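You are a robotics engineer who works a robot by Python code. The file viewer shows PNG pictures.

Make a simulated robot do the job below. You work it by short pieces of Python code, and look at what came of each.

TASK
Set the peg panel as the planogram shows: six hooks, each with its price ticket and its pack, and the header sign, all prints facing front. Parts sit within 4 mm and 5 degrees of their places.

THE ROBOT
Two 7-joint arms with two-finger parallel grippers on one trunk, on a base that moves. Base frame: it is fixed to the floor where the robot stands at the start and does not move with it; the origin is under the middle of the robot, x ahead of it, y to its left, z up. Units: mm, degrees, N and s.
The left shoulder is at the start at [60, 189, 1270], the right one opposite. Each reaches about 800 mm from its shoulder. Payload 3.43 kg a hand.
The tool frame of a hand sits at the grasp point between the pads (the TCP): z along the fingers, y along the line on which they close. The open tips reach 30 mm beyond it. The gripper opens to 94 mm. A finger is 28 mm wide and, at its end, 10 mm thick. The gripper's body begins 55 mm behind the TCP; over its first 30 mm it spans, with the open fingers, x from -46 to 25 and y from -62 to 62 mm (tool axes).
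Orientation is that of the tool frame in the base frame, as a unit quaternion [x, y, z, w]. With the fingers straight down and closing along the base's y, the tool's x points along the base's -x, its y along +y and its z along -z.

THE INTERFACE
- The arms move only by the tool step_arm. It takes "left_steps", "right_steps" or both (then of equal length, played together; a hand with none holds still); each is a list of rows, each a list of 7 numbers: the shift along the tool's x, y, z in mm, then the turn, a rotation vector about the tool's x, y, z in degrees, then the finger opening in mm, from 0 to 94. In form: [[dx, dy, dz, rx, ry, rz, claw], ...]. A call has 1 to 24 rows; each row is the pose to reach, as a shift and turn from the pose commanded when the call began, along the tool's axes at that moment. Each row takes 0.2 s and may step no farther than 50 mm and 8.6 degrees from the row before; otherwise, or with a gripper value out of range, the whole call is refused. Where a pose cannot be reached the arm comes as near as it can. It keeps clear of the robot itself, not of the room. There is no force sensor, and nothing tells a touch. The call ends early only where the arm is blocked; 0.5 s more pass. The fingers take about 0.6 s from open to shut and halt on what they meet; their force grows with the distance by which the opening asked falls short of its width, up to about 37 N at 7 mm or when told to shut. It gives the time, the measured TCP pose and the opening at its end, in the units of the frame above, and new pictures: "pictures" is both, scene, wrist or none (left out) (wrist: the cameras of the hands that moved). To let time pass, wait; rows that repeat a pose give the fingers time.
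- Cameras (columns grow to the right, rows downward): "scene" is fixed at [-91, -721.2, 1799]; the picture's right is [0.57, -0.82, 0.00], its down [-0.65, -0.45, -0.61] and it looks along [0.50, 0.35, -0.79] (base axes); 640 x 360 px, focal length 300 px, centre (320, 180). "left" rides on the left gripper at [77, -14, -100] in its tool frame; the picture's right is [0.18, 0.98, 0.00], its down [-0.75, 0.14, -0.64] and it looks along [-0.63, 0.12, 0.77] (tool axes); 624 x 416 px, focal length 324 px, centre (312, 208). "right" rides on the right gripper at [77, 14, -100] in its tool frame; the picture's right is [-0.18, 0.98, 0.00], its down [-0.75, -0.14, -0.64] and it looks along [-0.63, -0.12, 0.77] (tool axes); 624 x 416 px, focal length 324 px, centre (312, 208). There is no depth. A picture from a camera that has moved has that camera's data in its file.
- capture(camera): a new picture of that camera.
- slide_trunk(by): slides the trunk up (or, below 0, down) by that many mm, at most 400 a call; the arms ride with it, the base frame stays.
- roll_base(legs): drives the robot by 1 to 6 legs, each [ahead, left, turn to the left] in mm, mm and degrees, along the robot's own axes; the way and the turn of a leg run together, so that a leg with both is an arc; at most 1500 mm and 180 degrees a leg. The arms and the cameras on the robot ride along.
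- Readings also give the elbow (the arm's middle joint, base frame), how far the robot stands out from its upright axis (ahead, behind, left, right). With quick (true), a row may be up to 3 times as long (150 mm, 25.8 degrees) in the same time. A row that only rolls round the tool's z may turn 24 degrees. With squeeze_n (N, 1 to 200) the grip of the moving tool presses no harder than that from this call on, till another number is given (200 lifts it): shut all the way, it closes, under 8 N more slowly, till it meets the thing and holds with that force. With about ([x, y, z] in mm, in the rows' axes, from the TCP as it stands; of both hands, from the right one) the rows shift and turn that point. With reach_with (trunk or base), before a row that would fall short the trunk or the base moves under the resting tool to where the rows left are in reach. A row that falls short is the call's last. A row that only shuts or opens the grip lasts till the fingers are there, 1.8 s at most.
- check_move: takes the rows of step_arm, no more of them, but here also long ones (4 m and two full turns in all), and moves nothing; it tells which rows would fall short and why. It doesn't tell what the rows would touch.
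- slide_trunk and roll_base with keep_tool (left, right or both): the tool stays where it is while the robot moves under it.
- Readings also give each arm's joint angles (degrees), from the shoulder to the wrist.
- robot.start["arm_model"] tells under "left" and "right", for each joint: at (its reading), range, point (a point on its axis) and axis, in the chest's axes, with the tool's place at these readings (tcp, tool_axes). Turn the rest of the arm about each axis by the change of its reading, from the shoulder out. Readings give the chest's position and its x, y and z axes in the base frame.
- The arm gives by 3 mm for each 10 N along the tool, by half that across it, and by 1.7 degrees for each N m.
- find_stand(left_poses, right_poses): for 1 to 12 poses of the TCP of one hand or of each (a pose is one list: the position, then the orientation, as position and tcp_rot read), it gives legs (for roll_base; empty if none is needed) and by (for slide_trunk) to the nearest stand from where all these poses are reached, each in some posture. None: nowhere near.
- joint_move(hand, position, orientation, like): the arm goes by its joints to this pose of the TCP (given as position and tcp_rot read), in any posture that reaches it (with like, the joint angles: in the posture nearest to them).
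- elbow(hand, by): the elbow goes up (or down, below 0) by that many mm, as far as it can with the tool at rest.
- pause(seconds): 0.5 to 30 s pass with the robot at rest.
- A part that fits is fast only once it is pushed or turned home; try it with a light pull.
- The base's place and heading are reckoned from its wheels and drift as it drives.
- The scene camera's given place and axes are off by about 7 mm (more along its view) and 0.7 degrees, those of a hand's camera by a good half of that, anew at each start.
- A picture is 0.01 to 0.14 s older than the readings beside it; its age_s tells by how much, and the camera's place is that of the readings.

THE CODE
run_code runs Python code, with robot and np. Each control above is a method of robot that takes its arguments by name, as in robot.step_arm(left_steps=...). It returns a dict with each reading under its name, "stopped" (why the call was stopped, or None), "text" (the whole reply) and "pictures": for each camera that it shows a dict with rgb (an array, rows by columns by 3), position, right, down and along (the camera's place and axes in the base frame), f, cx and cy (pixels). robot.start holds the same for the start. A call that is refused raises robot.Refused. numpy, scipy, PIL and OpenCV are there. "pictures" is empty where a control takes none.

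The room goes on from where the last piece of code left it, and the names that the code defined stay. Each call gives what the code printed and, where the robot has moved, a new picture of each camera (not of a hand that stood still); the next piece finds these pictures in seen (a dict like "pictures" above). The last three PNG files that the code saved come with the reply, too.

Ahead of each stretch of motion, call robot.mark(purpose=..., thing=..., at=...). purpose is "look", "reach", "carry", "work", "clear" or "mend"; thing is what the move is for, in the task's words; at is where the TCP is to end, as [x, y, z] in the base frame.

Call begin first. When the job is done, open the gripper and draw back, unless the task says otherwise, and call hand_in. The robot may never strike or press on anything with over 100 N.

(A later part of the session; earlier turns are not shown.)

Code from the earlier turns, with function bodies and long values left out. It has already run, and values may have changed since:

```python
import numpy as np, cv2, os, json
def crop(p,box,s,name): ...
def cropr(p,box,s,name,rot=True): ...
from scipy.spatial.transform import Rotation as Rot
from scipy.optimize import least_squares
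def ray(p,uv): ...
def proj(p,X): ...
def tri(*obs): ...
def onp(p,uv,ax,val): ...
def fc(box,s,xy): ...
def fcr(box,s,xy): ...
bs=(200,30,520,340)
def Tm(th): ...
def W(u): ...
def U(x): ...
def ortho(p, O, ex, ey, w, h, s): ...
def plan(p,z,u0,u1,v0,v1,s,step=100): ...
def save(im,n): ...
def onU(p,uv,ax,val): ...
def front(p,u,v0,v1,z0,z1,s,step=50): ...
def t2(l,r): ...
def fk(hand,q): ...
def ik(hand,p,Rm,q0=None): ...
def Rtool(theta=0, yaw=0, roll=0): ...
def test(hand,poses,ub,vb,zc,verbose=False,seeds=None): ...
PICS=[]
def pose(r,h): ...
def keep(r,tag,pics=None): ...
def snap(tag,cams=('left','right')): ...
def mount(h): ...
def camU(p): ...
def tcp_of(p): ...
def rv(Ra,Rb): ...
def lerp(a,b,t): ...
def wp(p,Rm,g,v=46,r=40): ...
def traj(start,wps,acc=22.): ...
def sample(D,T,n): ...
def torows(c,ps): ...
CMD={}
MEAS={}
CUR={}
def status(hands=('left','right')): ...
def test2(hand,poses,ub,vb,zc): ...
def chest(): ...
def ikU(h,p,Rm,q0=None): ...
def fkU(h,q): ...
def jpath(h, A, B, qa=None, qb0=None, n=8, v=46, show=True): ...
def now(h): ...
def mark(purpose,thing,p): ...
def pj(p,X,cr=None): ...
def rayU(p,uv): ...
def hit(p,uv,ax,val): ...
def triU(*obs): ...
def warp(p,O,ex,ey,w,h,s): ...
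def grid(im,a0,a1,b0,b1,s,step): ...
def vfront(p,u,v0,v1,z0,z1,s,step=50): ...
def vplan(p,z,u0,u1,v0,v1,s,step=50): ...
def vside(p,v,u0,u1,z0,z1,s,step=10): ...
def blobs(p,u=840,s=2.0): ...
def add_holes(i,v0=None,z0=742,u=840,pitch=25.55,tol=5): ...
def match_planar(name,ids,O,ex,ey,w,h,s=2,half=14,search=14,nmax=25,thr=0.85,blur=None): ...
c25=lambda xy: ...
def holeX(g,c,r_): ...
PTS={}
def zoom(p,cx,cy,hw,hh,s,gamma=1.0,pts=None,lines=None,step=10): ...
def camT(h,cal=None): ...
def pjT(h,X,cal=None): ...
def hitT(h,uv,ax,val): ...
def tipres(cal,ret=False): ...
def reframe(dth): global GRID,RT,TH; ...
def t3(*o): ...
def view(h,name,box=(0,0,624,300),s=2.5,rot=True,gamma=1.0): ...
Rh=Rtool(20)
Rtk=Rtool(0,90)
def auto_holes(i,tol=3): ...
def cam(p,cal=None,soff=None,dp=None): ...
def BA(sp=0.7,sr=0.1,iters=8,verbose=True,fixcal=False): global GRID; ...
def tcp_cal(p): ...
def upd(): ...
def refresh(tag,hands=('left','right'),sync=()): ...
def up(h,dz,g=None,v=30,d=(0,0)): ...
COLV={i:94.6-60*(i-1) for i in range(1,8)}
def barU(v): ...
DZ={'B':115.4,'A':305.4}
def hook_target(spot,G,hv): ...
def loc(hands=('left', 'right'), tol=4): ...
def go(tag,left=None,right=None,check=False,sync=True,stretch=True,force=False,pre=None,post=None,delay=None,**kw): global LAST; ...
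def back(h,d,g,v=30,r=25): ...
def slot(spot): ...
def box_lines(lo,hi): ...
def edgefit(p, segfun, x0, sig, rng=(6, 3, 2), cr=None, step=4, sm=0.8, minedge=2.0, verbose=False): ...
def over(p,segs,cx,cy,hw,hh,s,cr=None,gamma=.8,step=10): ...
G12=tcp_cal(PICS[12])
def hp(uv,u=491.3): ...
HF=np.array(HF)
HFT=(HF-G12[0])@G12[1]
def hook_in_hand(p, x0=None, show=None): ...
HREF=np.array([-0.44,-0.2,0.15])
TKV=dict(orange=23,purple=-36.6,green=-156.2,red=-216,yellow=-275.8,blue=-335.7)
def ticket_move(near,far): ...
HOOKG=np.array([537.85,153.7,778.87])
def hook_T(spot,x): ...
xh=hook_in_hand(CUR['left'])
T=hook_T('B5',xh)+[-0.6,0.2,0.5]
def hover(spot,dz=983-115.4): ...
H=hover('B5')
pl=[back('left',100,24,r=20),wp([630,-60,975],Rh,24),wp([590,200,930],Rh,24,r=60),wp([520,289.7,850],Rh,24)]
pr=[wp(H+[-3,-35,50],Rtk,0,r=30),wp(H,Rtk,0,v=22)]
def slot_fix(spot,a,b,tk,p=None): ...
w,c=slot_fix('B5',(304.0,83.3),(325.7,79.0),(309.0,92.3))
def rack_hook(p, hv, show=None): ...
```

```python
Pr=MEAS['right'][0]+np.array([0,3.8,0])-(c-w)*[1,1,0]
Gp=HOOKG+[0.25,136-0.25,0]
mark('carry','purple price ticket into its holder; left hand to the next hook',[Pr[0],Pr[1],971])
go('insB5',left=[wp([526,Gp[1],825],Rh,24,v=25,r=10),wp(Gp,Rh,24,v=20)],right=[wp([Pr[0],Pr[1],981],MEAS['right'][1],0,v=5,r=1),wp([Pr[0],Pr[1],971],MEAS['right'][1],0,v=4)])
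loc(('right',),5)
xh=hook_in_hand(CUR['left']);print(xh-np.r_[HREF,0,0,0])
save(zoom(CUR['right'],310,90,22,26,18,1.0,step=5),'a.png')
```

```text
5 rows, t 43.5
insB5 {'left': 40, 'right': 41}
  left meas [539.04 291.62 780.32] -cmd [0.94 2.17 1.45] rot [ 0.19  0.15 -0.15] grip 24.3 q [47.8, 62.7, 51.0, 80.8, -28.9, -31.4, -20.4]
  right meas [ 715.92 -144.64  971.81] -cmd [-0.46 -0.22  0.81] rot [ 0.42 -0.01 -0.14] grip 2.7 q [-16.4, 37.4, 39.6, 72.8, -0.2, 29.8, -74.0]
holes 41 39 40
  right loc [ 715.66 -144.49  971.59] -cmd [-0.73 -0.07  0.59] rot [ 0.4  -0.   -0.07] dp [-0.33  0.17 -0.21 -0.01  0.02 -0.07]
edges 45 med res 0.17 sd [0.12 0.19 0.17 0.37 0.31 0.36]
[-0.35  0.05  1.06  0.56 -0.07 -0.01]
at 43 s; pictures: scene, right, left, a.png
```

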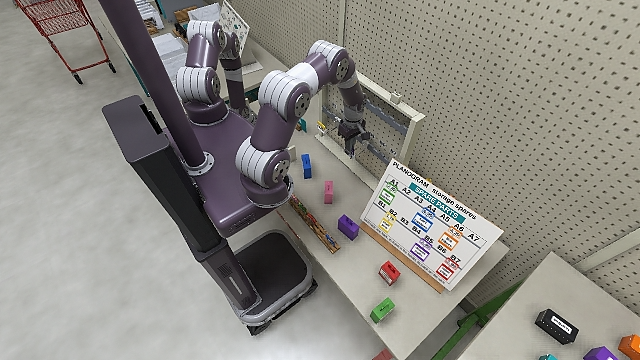

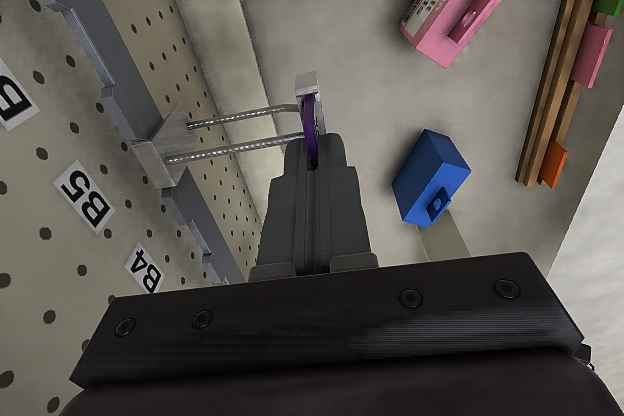

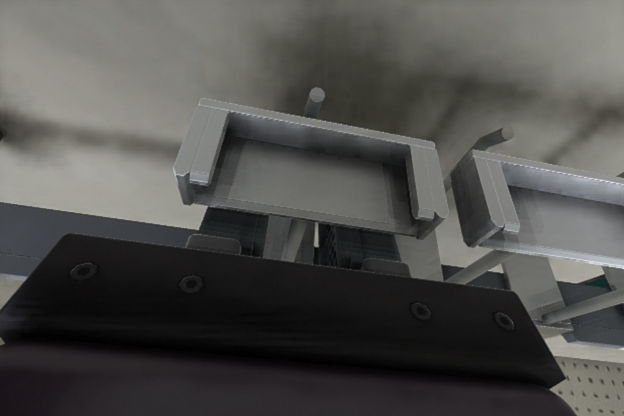

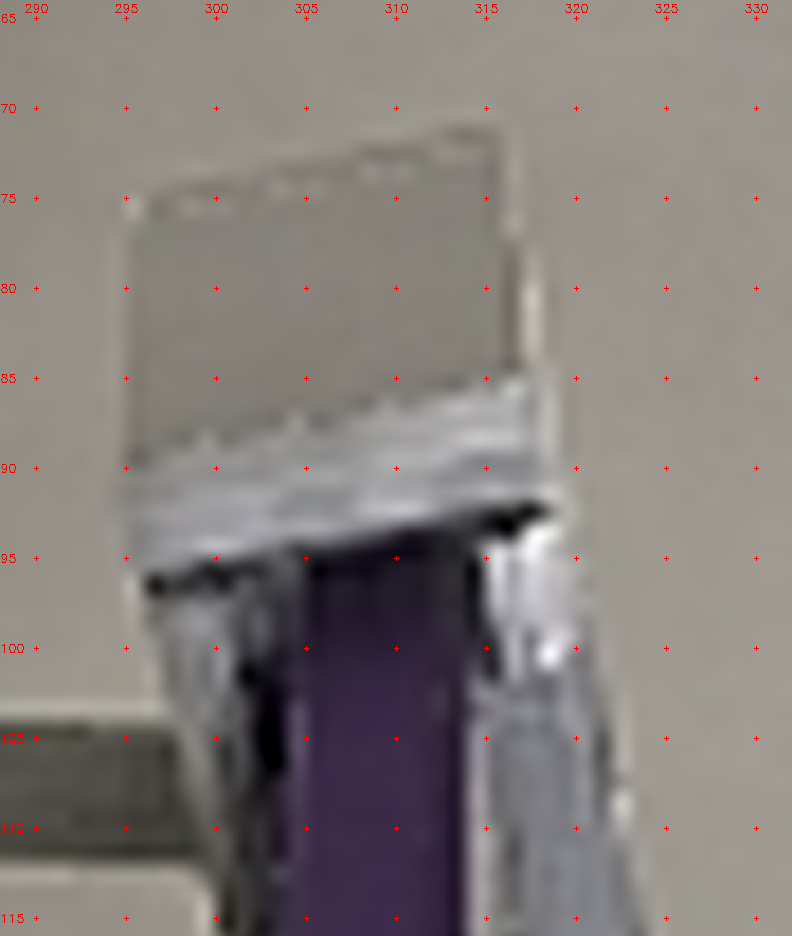

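```python
def edgescore(p,segs,cr,sm=0.8):
    im=cv2.GaussianBlur(p['rgb'].astype(np.float32),(0,0),sm);sc=[]
    for A,B in segs:
        Q=pj(p,A+np.linspace(.1,.9,12)[:,None]*(B-A),cr);t=Q[-1]-Q[0];t/=np.linalg.norm(t);nr=np.array([-t[1],t[0]])
        a,b=[cv2.remap(im,(Q[None,:,0]+s*nr[0]-.5).astype(np.float32),(Q[None,:,1]+s*nr[1]-.5).astype(np.float32),cv2.INTER_LINEAR)[0] for s in(-.7,.7)]
        sc.append(np.sqrt(np.linalg.norm(a-b,axis=1).mean()))
    return np.sum(sc)
def hook_in_hand(p,x0=None,show=None):
    piv=(np.array([530,153.7,802])-G12[0])@G12[1]
    def sf(x): return (HFT-piv)@(G12[1].T@Rot.from_rotvec(np.radians(np.r_[x[3],0.15,x[4]])).as_matrix()@G12[1]).T+piv+x[:3]@G12[1]
    cr=camT('left');best=None
    for a in (-3,-1.5,0,1.5,3):
        for b in (-2,0,2):
            x=edgefit(p,sf,np.r_[HREF+[a*.7,b,a*.7],0.2,-.4],[5,5,5,1,.5],rng=(5,3,2),cr=cr);s=edgescore(p,sf(x),cr)
            if best is None or s>best[0]: best=(s,x)
    x=best[1]
    if show: save(over(p,sf(x),315,165,150,85,5,cr),show)
    print('hook in hand',x[:3]-HREF,x[3:],'score',round(best[0],1))
    return x
hook_in_hand(PICS[16]);xh=hook_in_hand(CUR['left'],show='a.png')
```

```text
hook in hand [-0.13 -0.02  2.95] [ 0.24 -0.43] score 46.5
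hook in hand [-0.4  -0.1   1.02] [ 0.17 -0.33] score 39.8
at 43 s; pictures: a.png
```

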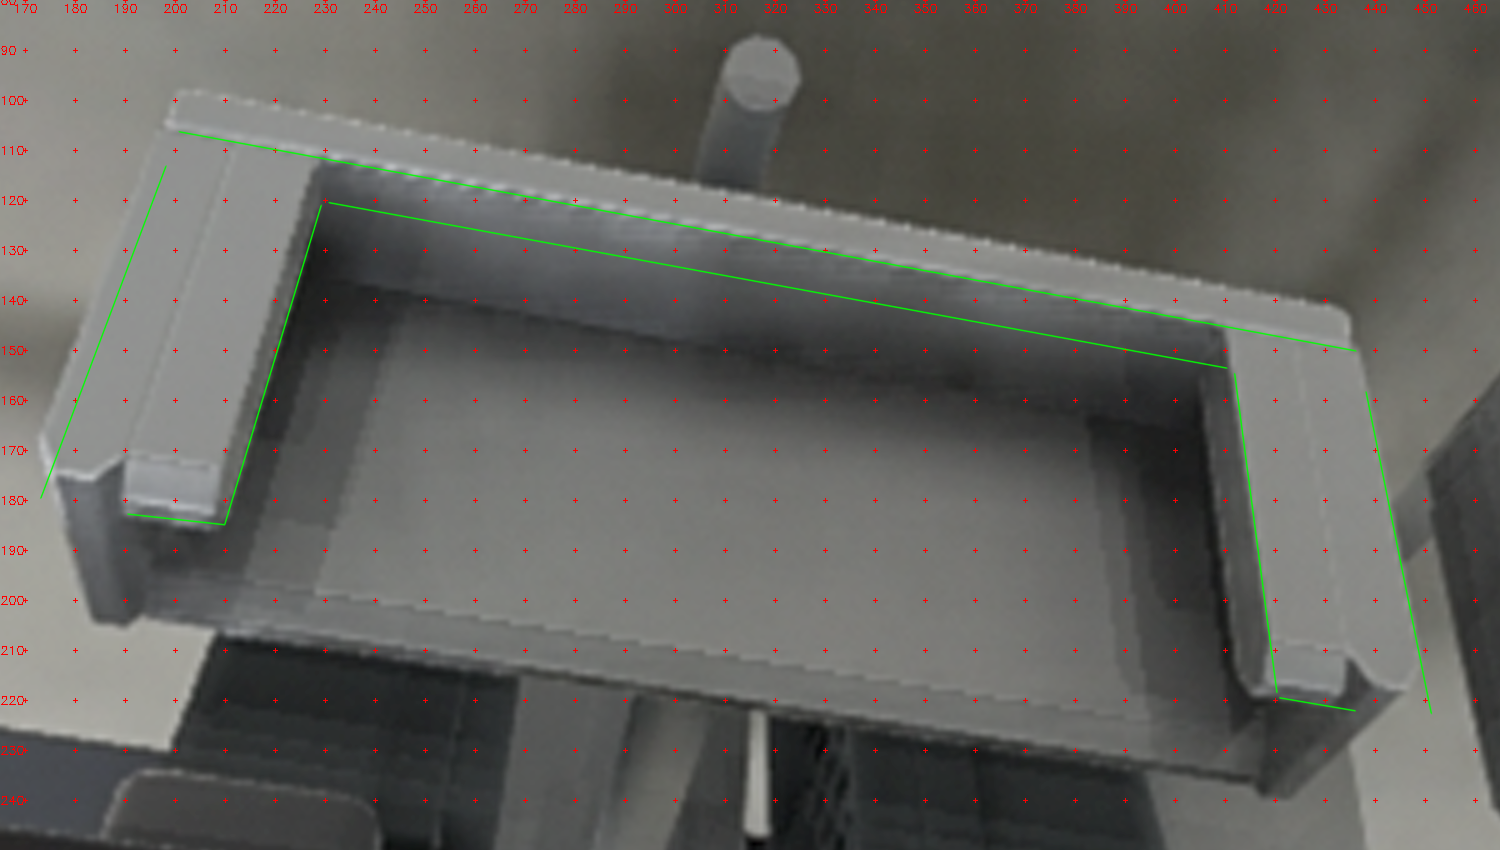

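```python
def hook_in_hand(p,rb=None,lb=None,x0=None,show=None):
    piv=(np.array([530,153.7,802])-G12[0])@G12[1]
    def sf(x): return (HFT-piv)@(G12[1].T@Rot.from_rotvec(np.radians(np.r_[x[3],0.15,x[4]])).as_matrix()@G12[1]).T+piv+x[:3]@G12[1]
    cr=camT('left');x=np.r_[HREF,0.2,-.4] if x0 is None else x0
    if rb is not None:
        xx=least_squares(lambda t:np.r_[(pj(p,sf(np.r_[t,.2,-.4])[0],cr)-[rb,lb]).ravel(),0.1*t],HREF).x;x=np.r_[xx,.2,-.4]
    x=edgefit(p,sf,x,[5,5,5,1,.5],rng=(3,2,2),cr=cr,verbose=True)
    if show: save(over(p,sf(x),315,165,150,85,5,cr),show)
    print('hook in hand',x[:3]-HREF,x[3:])
    return x
hook_in_hand(PICS[16]);xh=hook_in_hand(CUR['left'],(200.5,97.5),(434,141.3),show='a.png')
```

```text
edges 55 med res 0.18 sd [0.08 0.13 0.09 0.27 0.27]
hook in hand [-0.09 -0.04  0.13] [ 0.16 -0.51]
edges 56 med res 0.21 sd [0.09 0.14 0.09 0.26 0.27]
hook in hand [-1.26 -0.73 -0.92] [ 0.07 -0.43]
at 43 s; pictures: a.png
```

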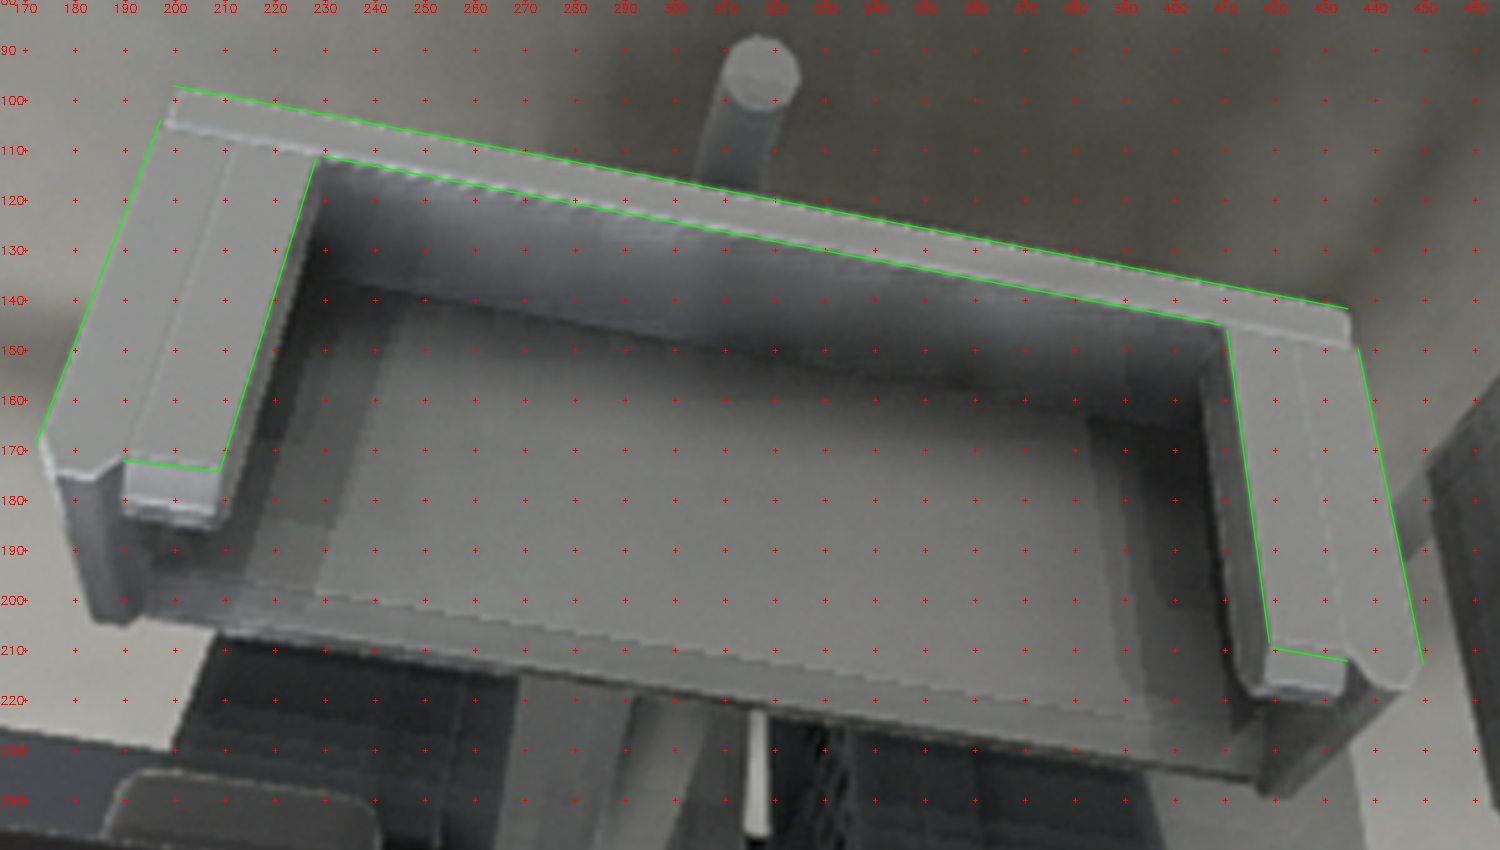

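```python
c=CMD['right'][0]
mark('work','purple price ticket into its holder; left hand grips the hook',c+[0,0,-11.5])
go('ins3B5',left=[wp(CMD['left'][0]+xh[:3]-HREF,CMD['left'][1],24,v=4)],right=[wp(c+[0.3,0,-11.5],CMD['right'][1],0,v=5)],sync=False,post=dict(left=0,right=14))
loc(('right',),5)
xh=hook_in_hand(CUR['left'],show='a.png')
save(zoom(CUR['right'],300,130,60,55,9,.9),'b.png')
```

```text
5 rows, t 45.0
ins3B5 {'left': 42, 'right': 43}
  left meas [537.87 290.4  777.41] -cmd [ 1.03  1.68 -0.54] rot [ 0.1   0.17 -0.18] grip 8.3 q [47.9, 63.3, 50.9, 80.3, -28.9, -31.4, -20.4]
  right meas [ 715.44 -144.2   958.19] -cmd [-1.24  0.21 -1.31] rot [0.25 0.12 0.05] grip 13.5 q [-16.6, 39.5, 39.7, 71.6, -0.3, 29.1, -73.7]
holes 43 32 32
  right loc [ 714.68 -144.05  959.06] -cmd [-2.01  0.37 -0.44] rot [ 0.24  0.11 -0.01] dp [-0.67  0.14  0.87  0.    0.    0.06]
edges 54 med res 0.21 sd [0.1  0.17 0.11 0.32 0.32]
hook in hand [-0.19  0.02  1.56] [ 0.23 -0.47]
at 45 s; pictures: scene, right, left, a.png, b.png
```

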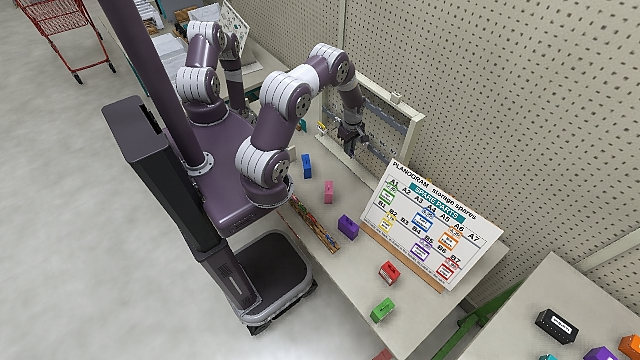

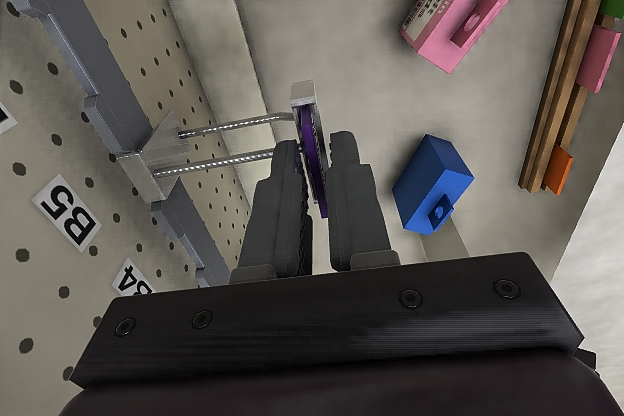

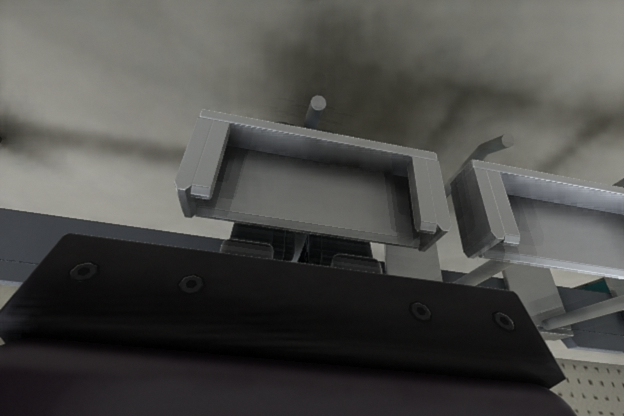

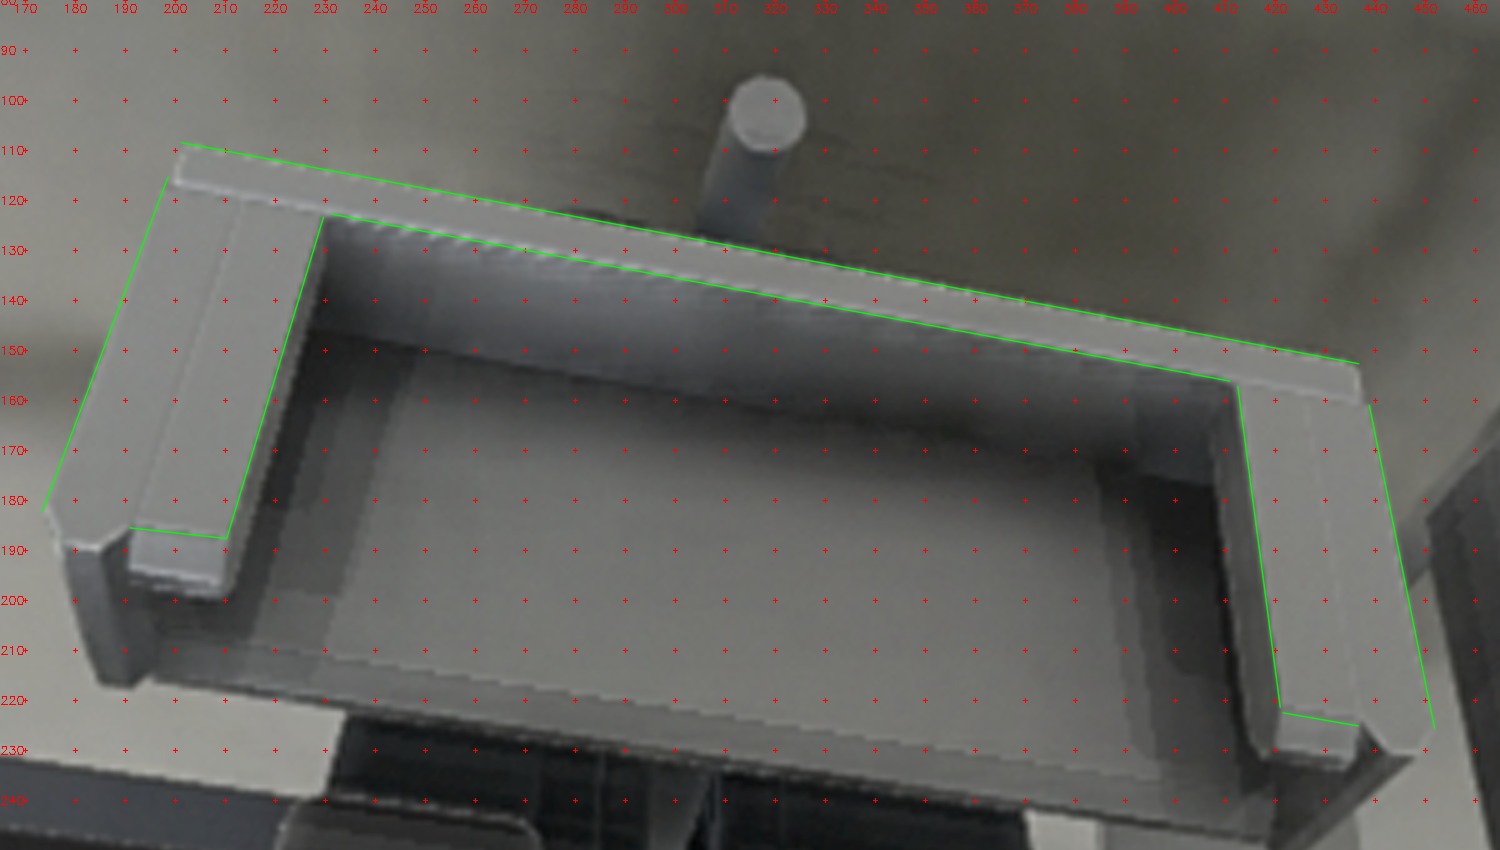

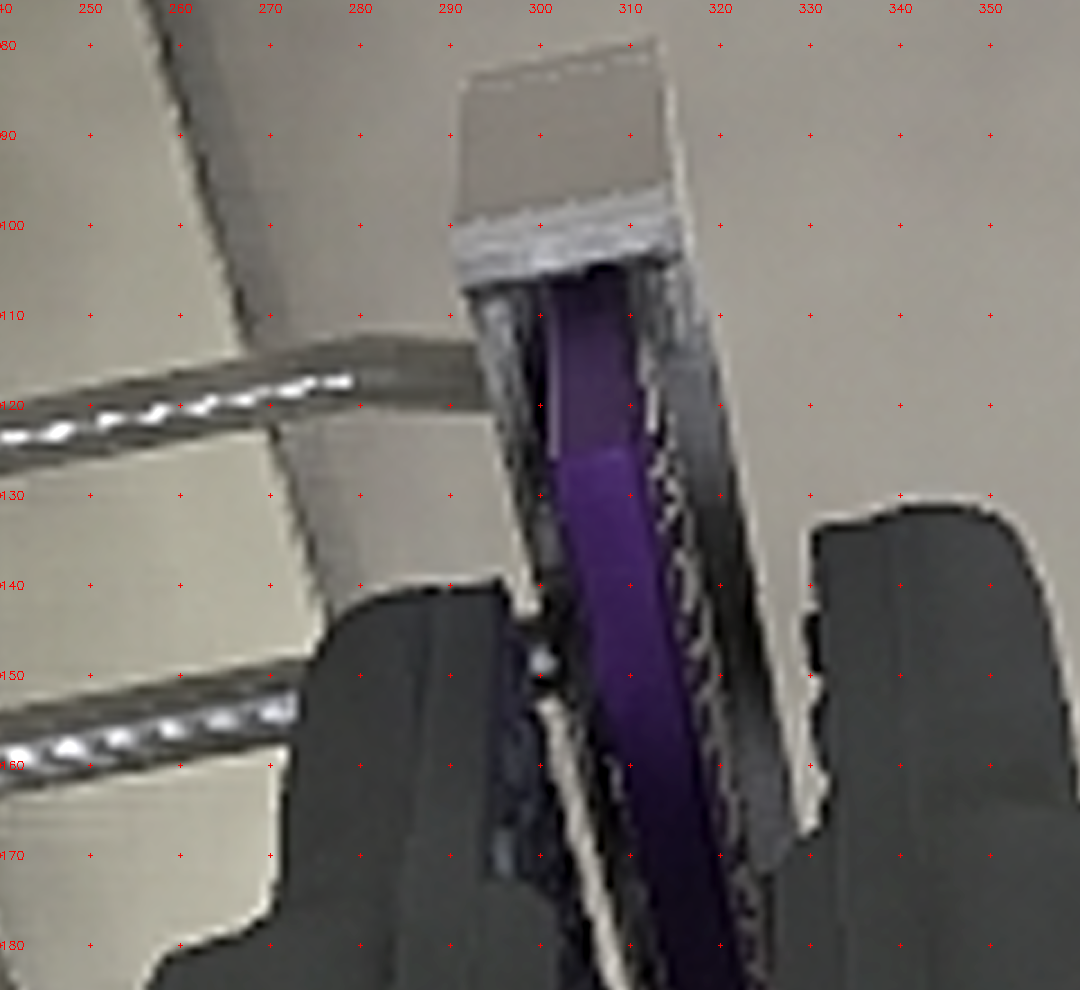

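```python
def symtri(obs):
    # obs: (hand, sign, uv) of mirror points (x, +-y, z) on the gripper
    r=least_squares(lambda x:np.concatenate([pjT(h,[x[0],s*x[1],x[2]])-uv for h,s,uv in obs]),[25,60,-55.]);return r.x,np.round(r.fun,1)
print('front corner',symtri([('left',-1,(66,233.5)),('left',1,(514,290)),('right',-1,(112,297)),('right',1,(527,252))]))
print('rear corner',symtri([('left',1,(566,382)),('right',-1,(69,378)),('right',1,(584,340))]))
save(zoom(PICS[35],170,70,90,70,7,.9),'a.png')
print('plTL',t3((0,fc(bs,4,(770,515))),(4,fcr((200,170,340,270),10,(326,574))),(35,(181,128))))
print('plTR',t3((0,fc(bs,4,(1216,805))),(4,c25((1356,80)))))
print('plBL',PTS['plBL'])
Xp=np.array([PTS[n] for n in PTS if n.startswith('pl') and n!='plBL']);m=Xp.mean(0);nn=np.linalg.svd(Xp-m)[2][2];nn*=-np.sign(nn[0]);print('plane',m,nn,np.std((Xp-m)@nn))
PLM,PLN=m,nn
def onplane(p,uv,m,n):
    o,d=rayU(p,uv);return o+d*((m-o)@n)/(d@n)
for i,uv in ((35,(181,128)),(35,(345,0)),(4,c25((792,216))),(4,c25((846,586))),(4,c25((1356,80))),(9,c25((969,468))),(9,c25((988,375)))): print(i,onplane(PICS[i],uv,m,nn))
```

```text
front corner (array([ 23.02,  47.82, -55.69]), array([-1.7,  0.4,  2.6,  3.1,  3.7, -1.3, -1.7, -2.4]))
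rear corner (array([ 22.23,  48.23, -75.01]), array([ 1.8,  2.1,  2.6,  0.5,  0. , -2.5]))
plTL (array([ 773.33, -309.19,  991.75]), [[-0.1, -0.3], [-0.5, -0.9], [-0.3, 0.3]])
plTR (array([ 826.85, -722.87,  992.91]), [[0.1, -0.1], [-0.0, -0.1]])
plBL [ 637.28 -326.18  725.74]
plane [ 724.64 -527.26  848.15] [-0.88 -0.11  0.47] 0.2681496894221428
35 [ 773.38 -309.11  991.25]
35 [ 661.65 -323.95  779.05]
4 [ 775.01 -308.97  994.32]
4 [ 635.76 -326.06  730.19]
4 [ 827.13 -723.11  992.79]
9 [ 636.47 -326.46  731.43]
9 [ 663.52 -320.85  783.27]
at 45 s; pictures: a.png
```

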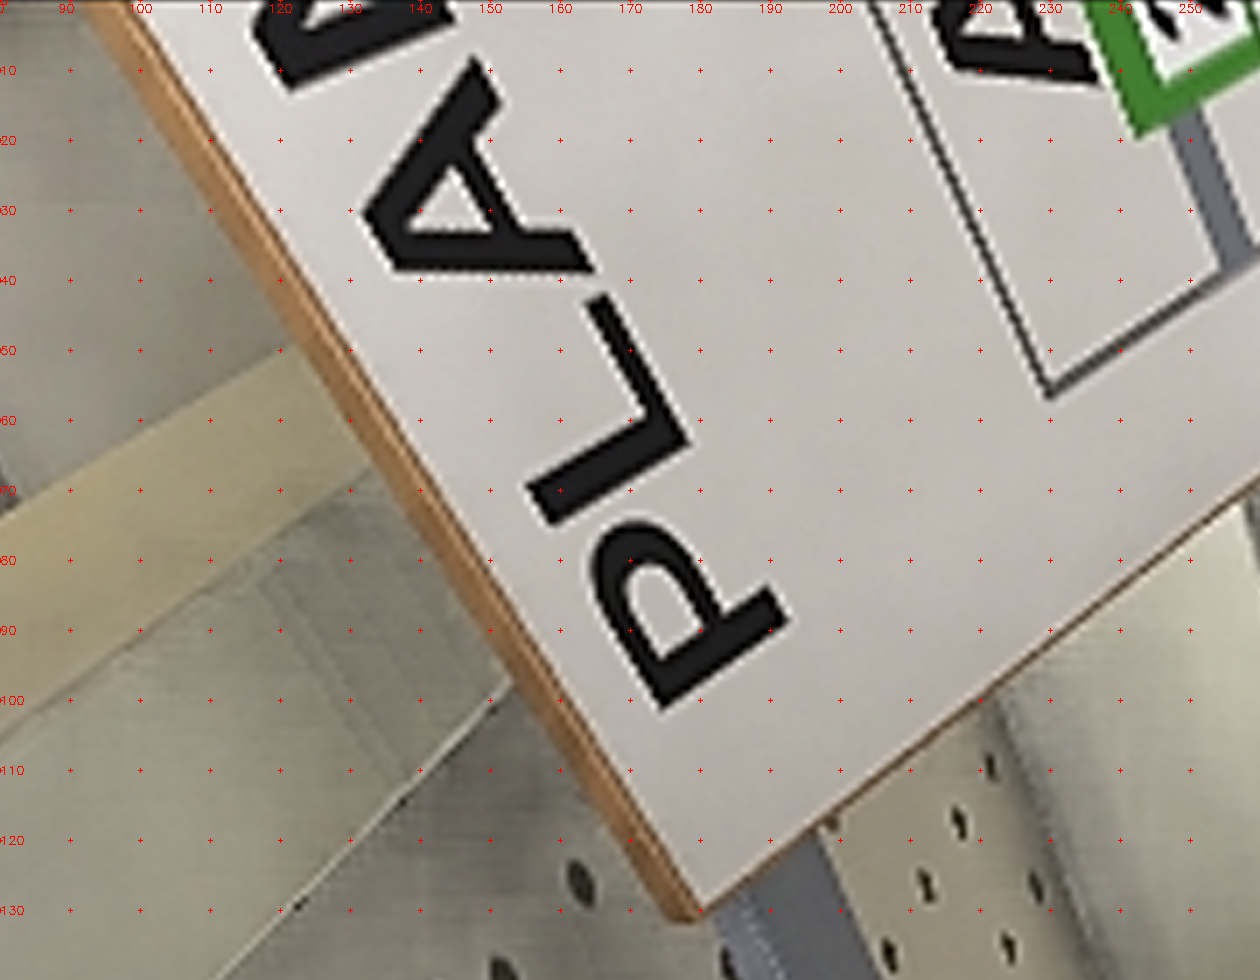

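```python
def boxT(h_pose,lo,hi): return [(h_pose[0]+h_pose[1]@a,h_pose[0]+h_pose[1]@b) for a,b in box_lines(lo,hi)]
Gp=tcp_cal(PICS[28]);p=PICS[29]
save(np.hstack([over(p,[],560,235,64,65,7),over(p,boxT(Gp,(-46,-48,-110),(23,48,-56)),560,235,64,65,7)]),'a.png')
Gp=tcp_cal(PICS[1]);p=PICS[0]
save(np.hstack([over(p,[],228,90,42,45,10),over(p,boxT(Gp,(-46,-48,-110),(23,48,-56)),228,90,42,45,10)]),'b.png')
Gp=tcp_cal(PICS[7]);p=PICS[5]
save(np.hstack([over(p,[],335,98,42,45,10),over(p,boxT(Gp,(-46,-48,-110),(23,48,-56)),335,98,42,45,10)]),'c.png')
```

```text
at 45 s; pictures: a.png, b.png, c.png
```

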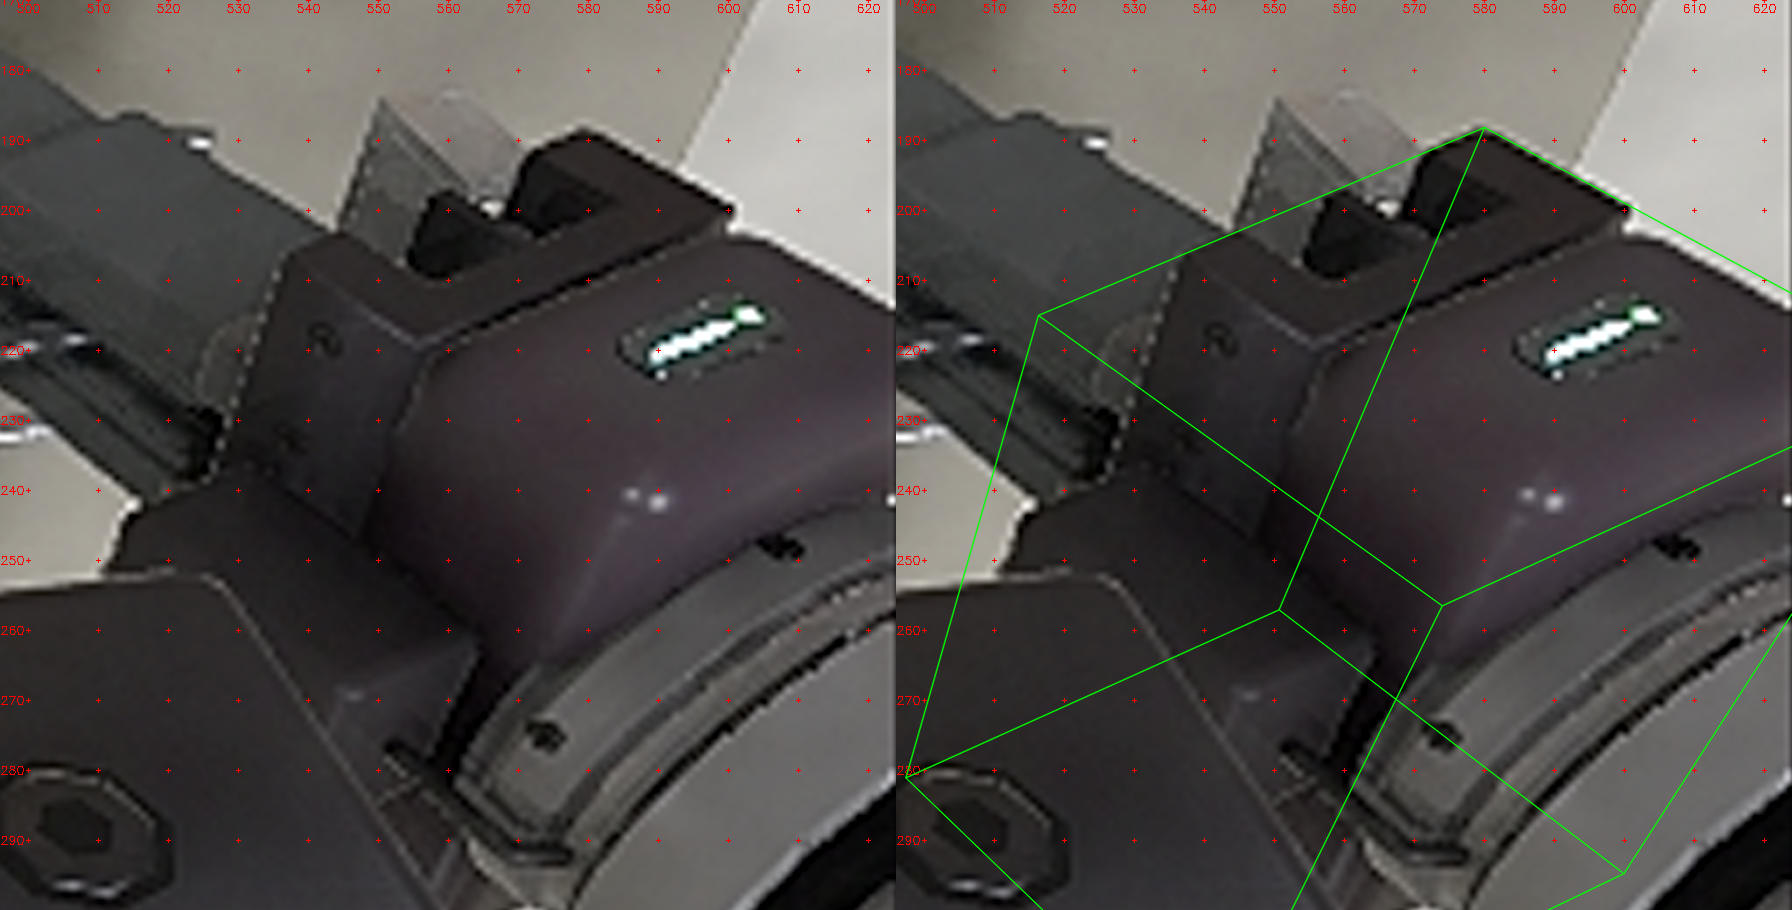

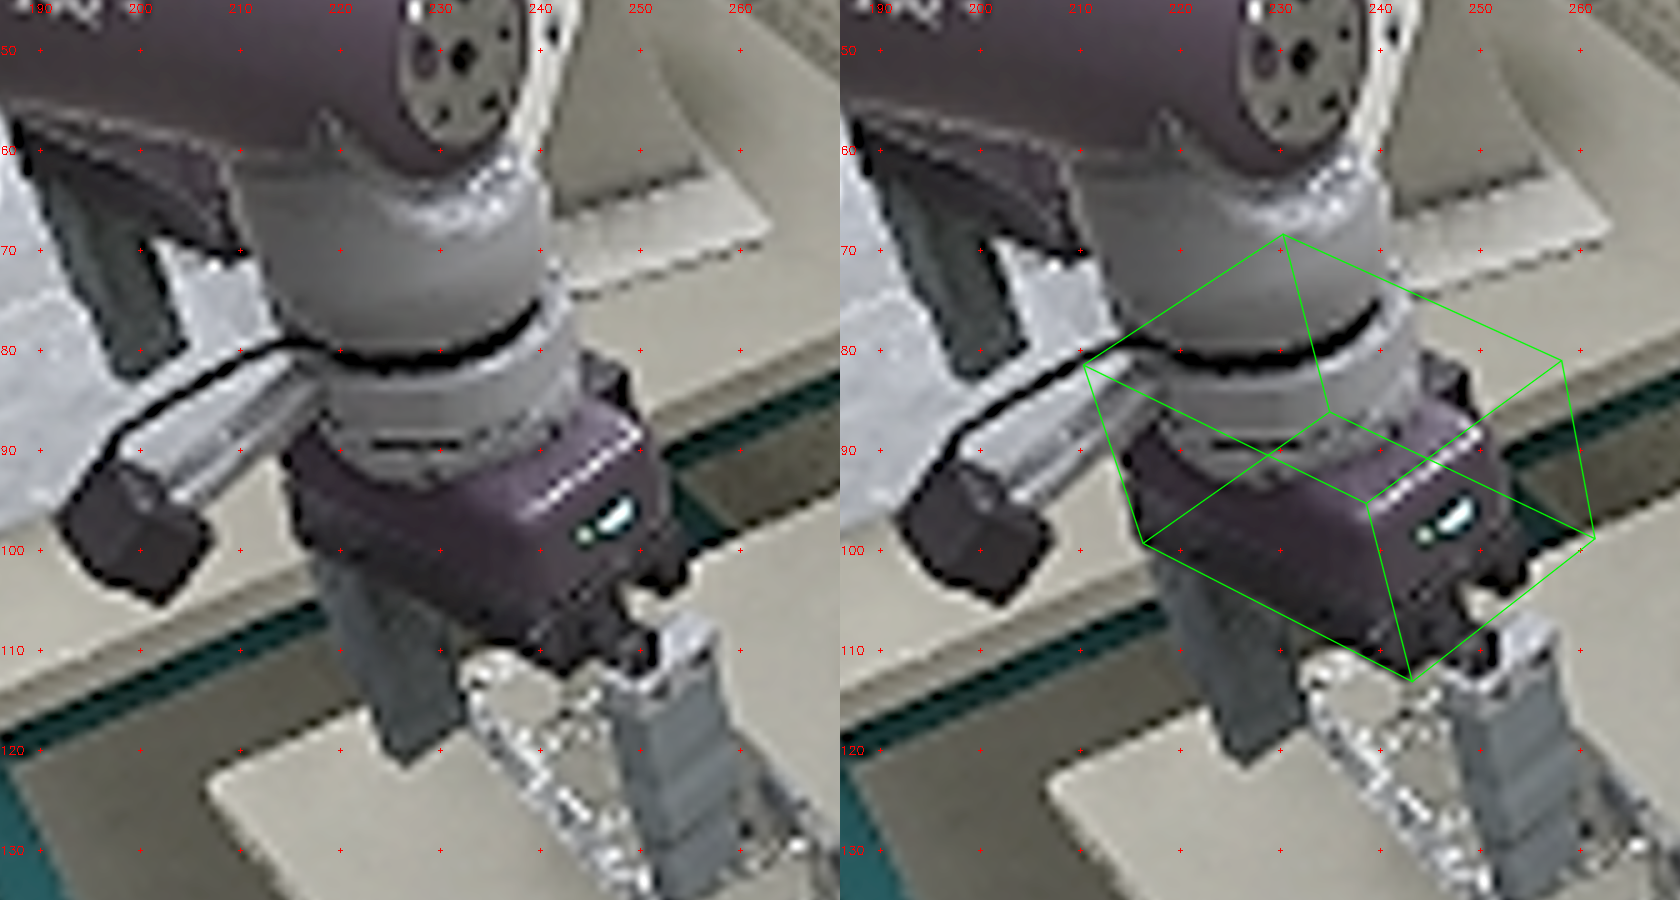

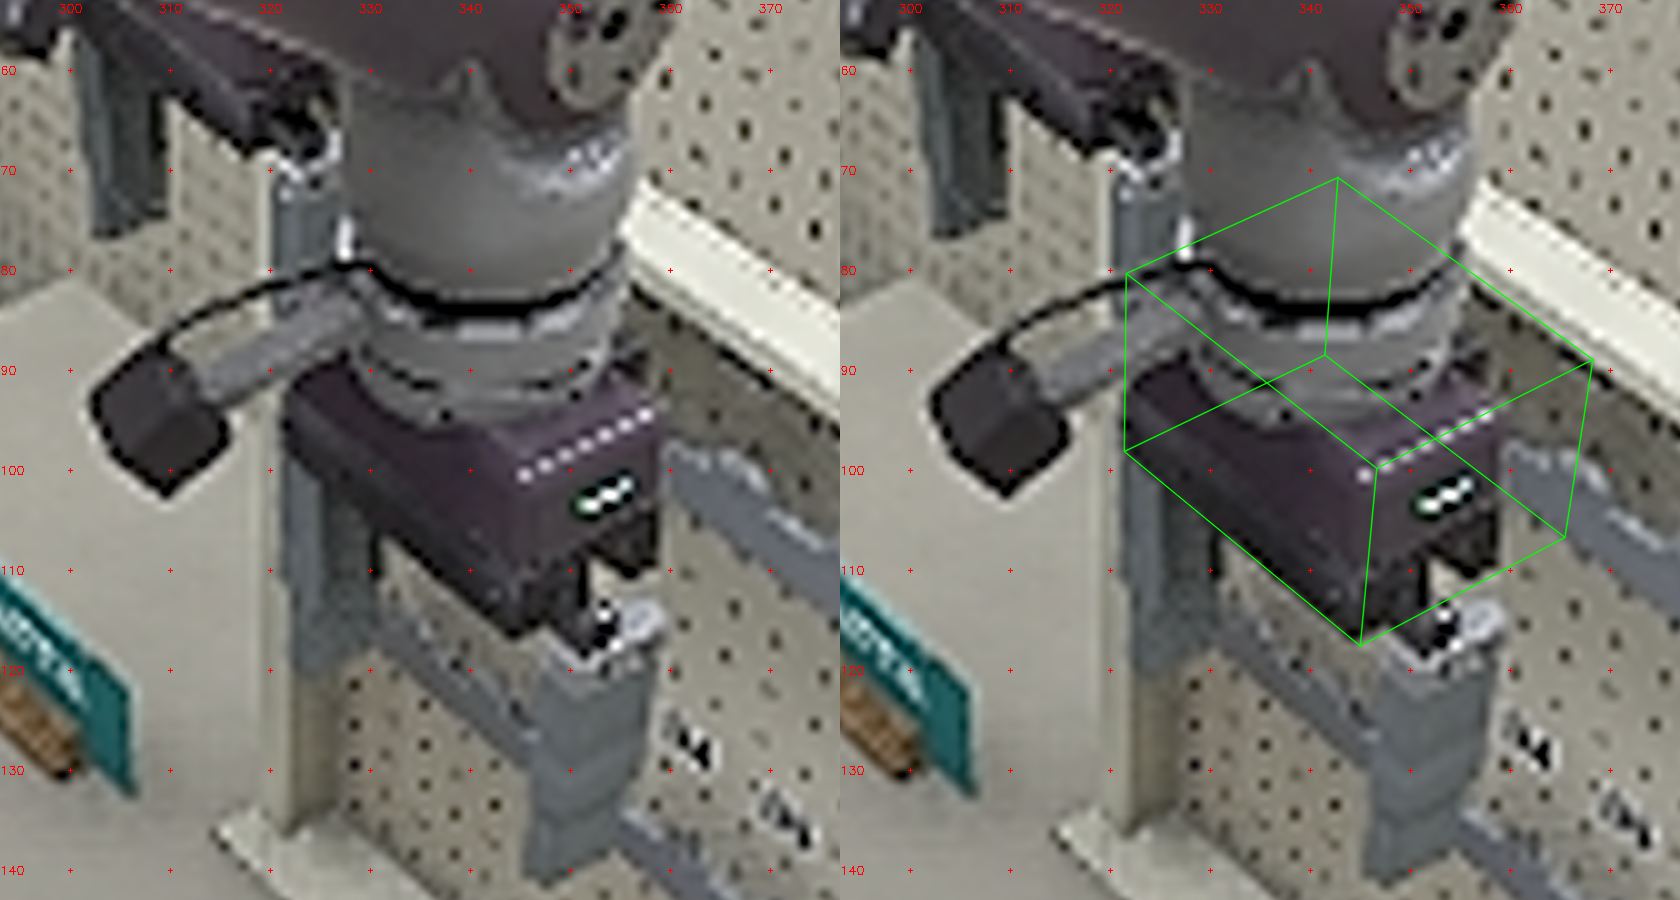

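```python
mark('reach','hook for B7, higher grip to clear the planogram',MEAS['left'][0]-25*Rh[:,2])
pl=[wp(CMD['left'][0]-25*CMD['left'][1][:,2],CMD['left'][1],16,v=15)]
pr=[up('right',50,14,25),wp([520,-205,940],Rtk,20),wp([468.7,TKV['red']-1,850],Rtk,20,r=25),wp([468.7,TKV['red']-1,806],Rtk,20,v=25)]
go('preRed',left=pl,right=pr,stretch=False,sync=('right',),pre=dict(left=16))
x0=xh.copy();x0[:3]+=25*Rh[:,2]
print(pj(CUR['left'],(HFT+x0[:3]@G12[1])[0],camT('left')))
xh=hook_in_hand(CUR['left'],x0=x0)
save(zoom(CUR['left'],315,120,150,85,5),'a.png')
save(zoom(CUR['right'],315,150,55,75,8,.7),'b.png')
```

```text
13 rows, t 48.5
preRed {'left': 44, 'right': 45}
  left meas [529.83 291.43 800.51] -cmd [ 1.54  2.71 -0.94] rot [ 0.17  0.21 -0.23] grip 16.2 q [49.5, 57.8, 52.3, 85.2, -29.3, -31.7, -21.7]
  right meas [ 467.97 -217.2   806.07] -cmd [-0.73 -0.2   0.07] rot [-0.11  0.08 -0.15] grip 19.8 q [-16.0, 43.2, 74.6, 82.8, 0.2, -20.5, -74.7]
[[222.85  74.53]
 [412.42 111.23]]
edges 39 med res 0.07 sd [0.29 0.42 0.35 0.87 0.74]
hook in hand [  6.04  -0.32 -19.09] [-0.45 -0.97]
at 48 s; pictures: scene, right, left, a.png, b.png
```

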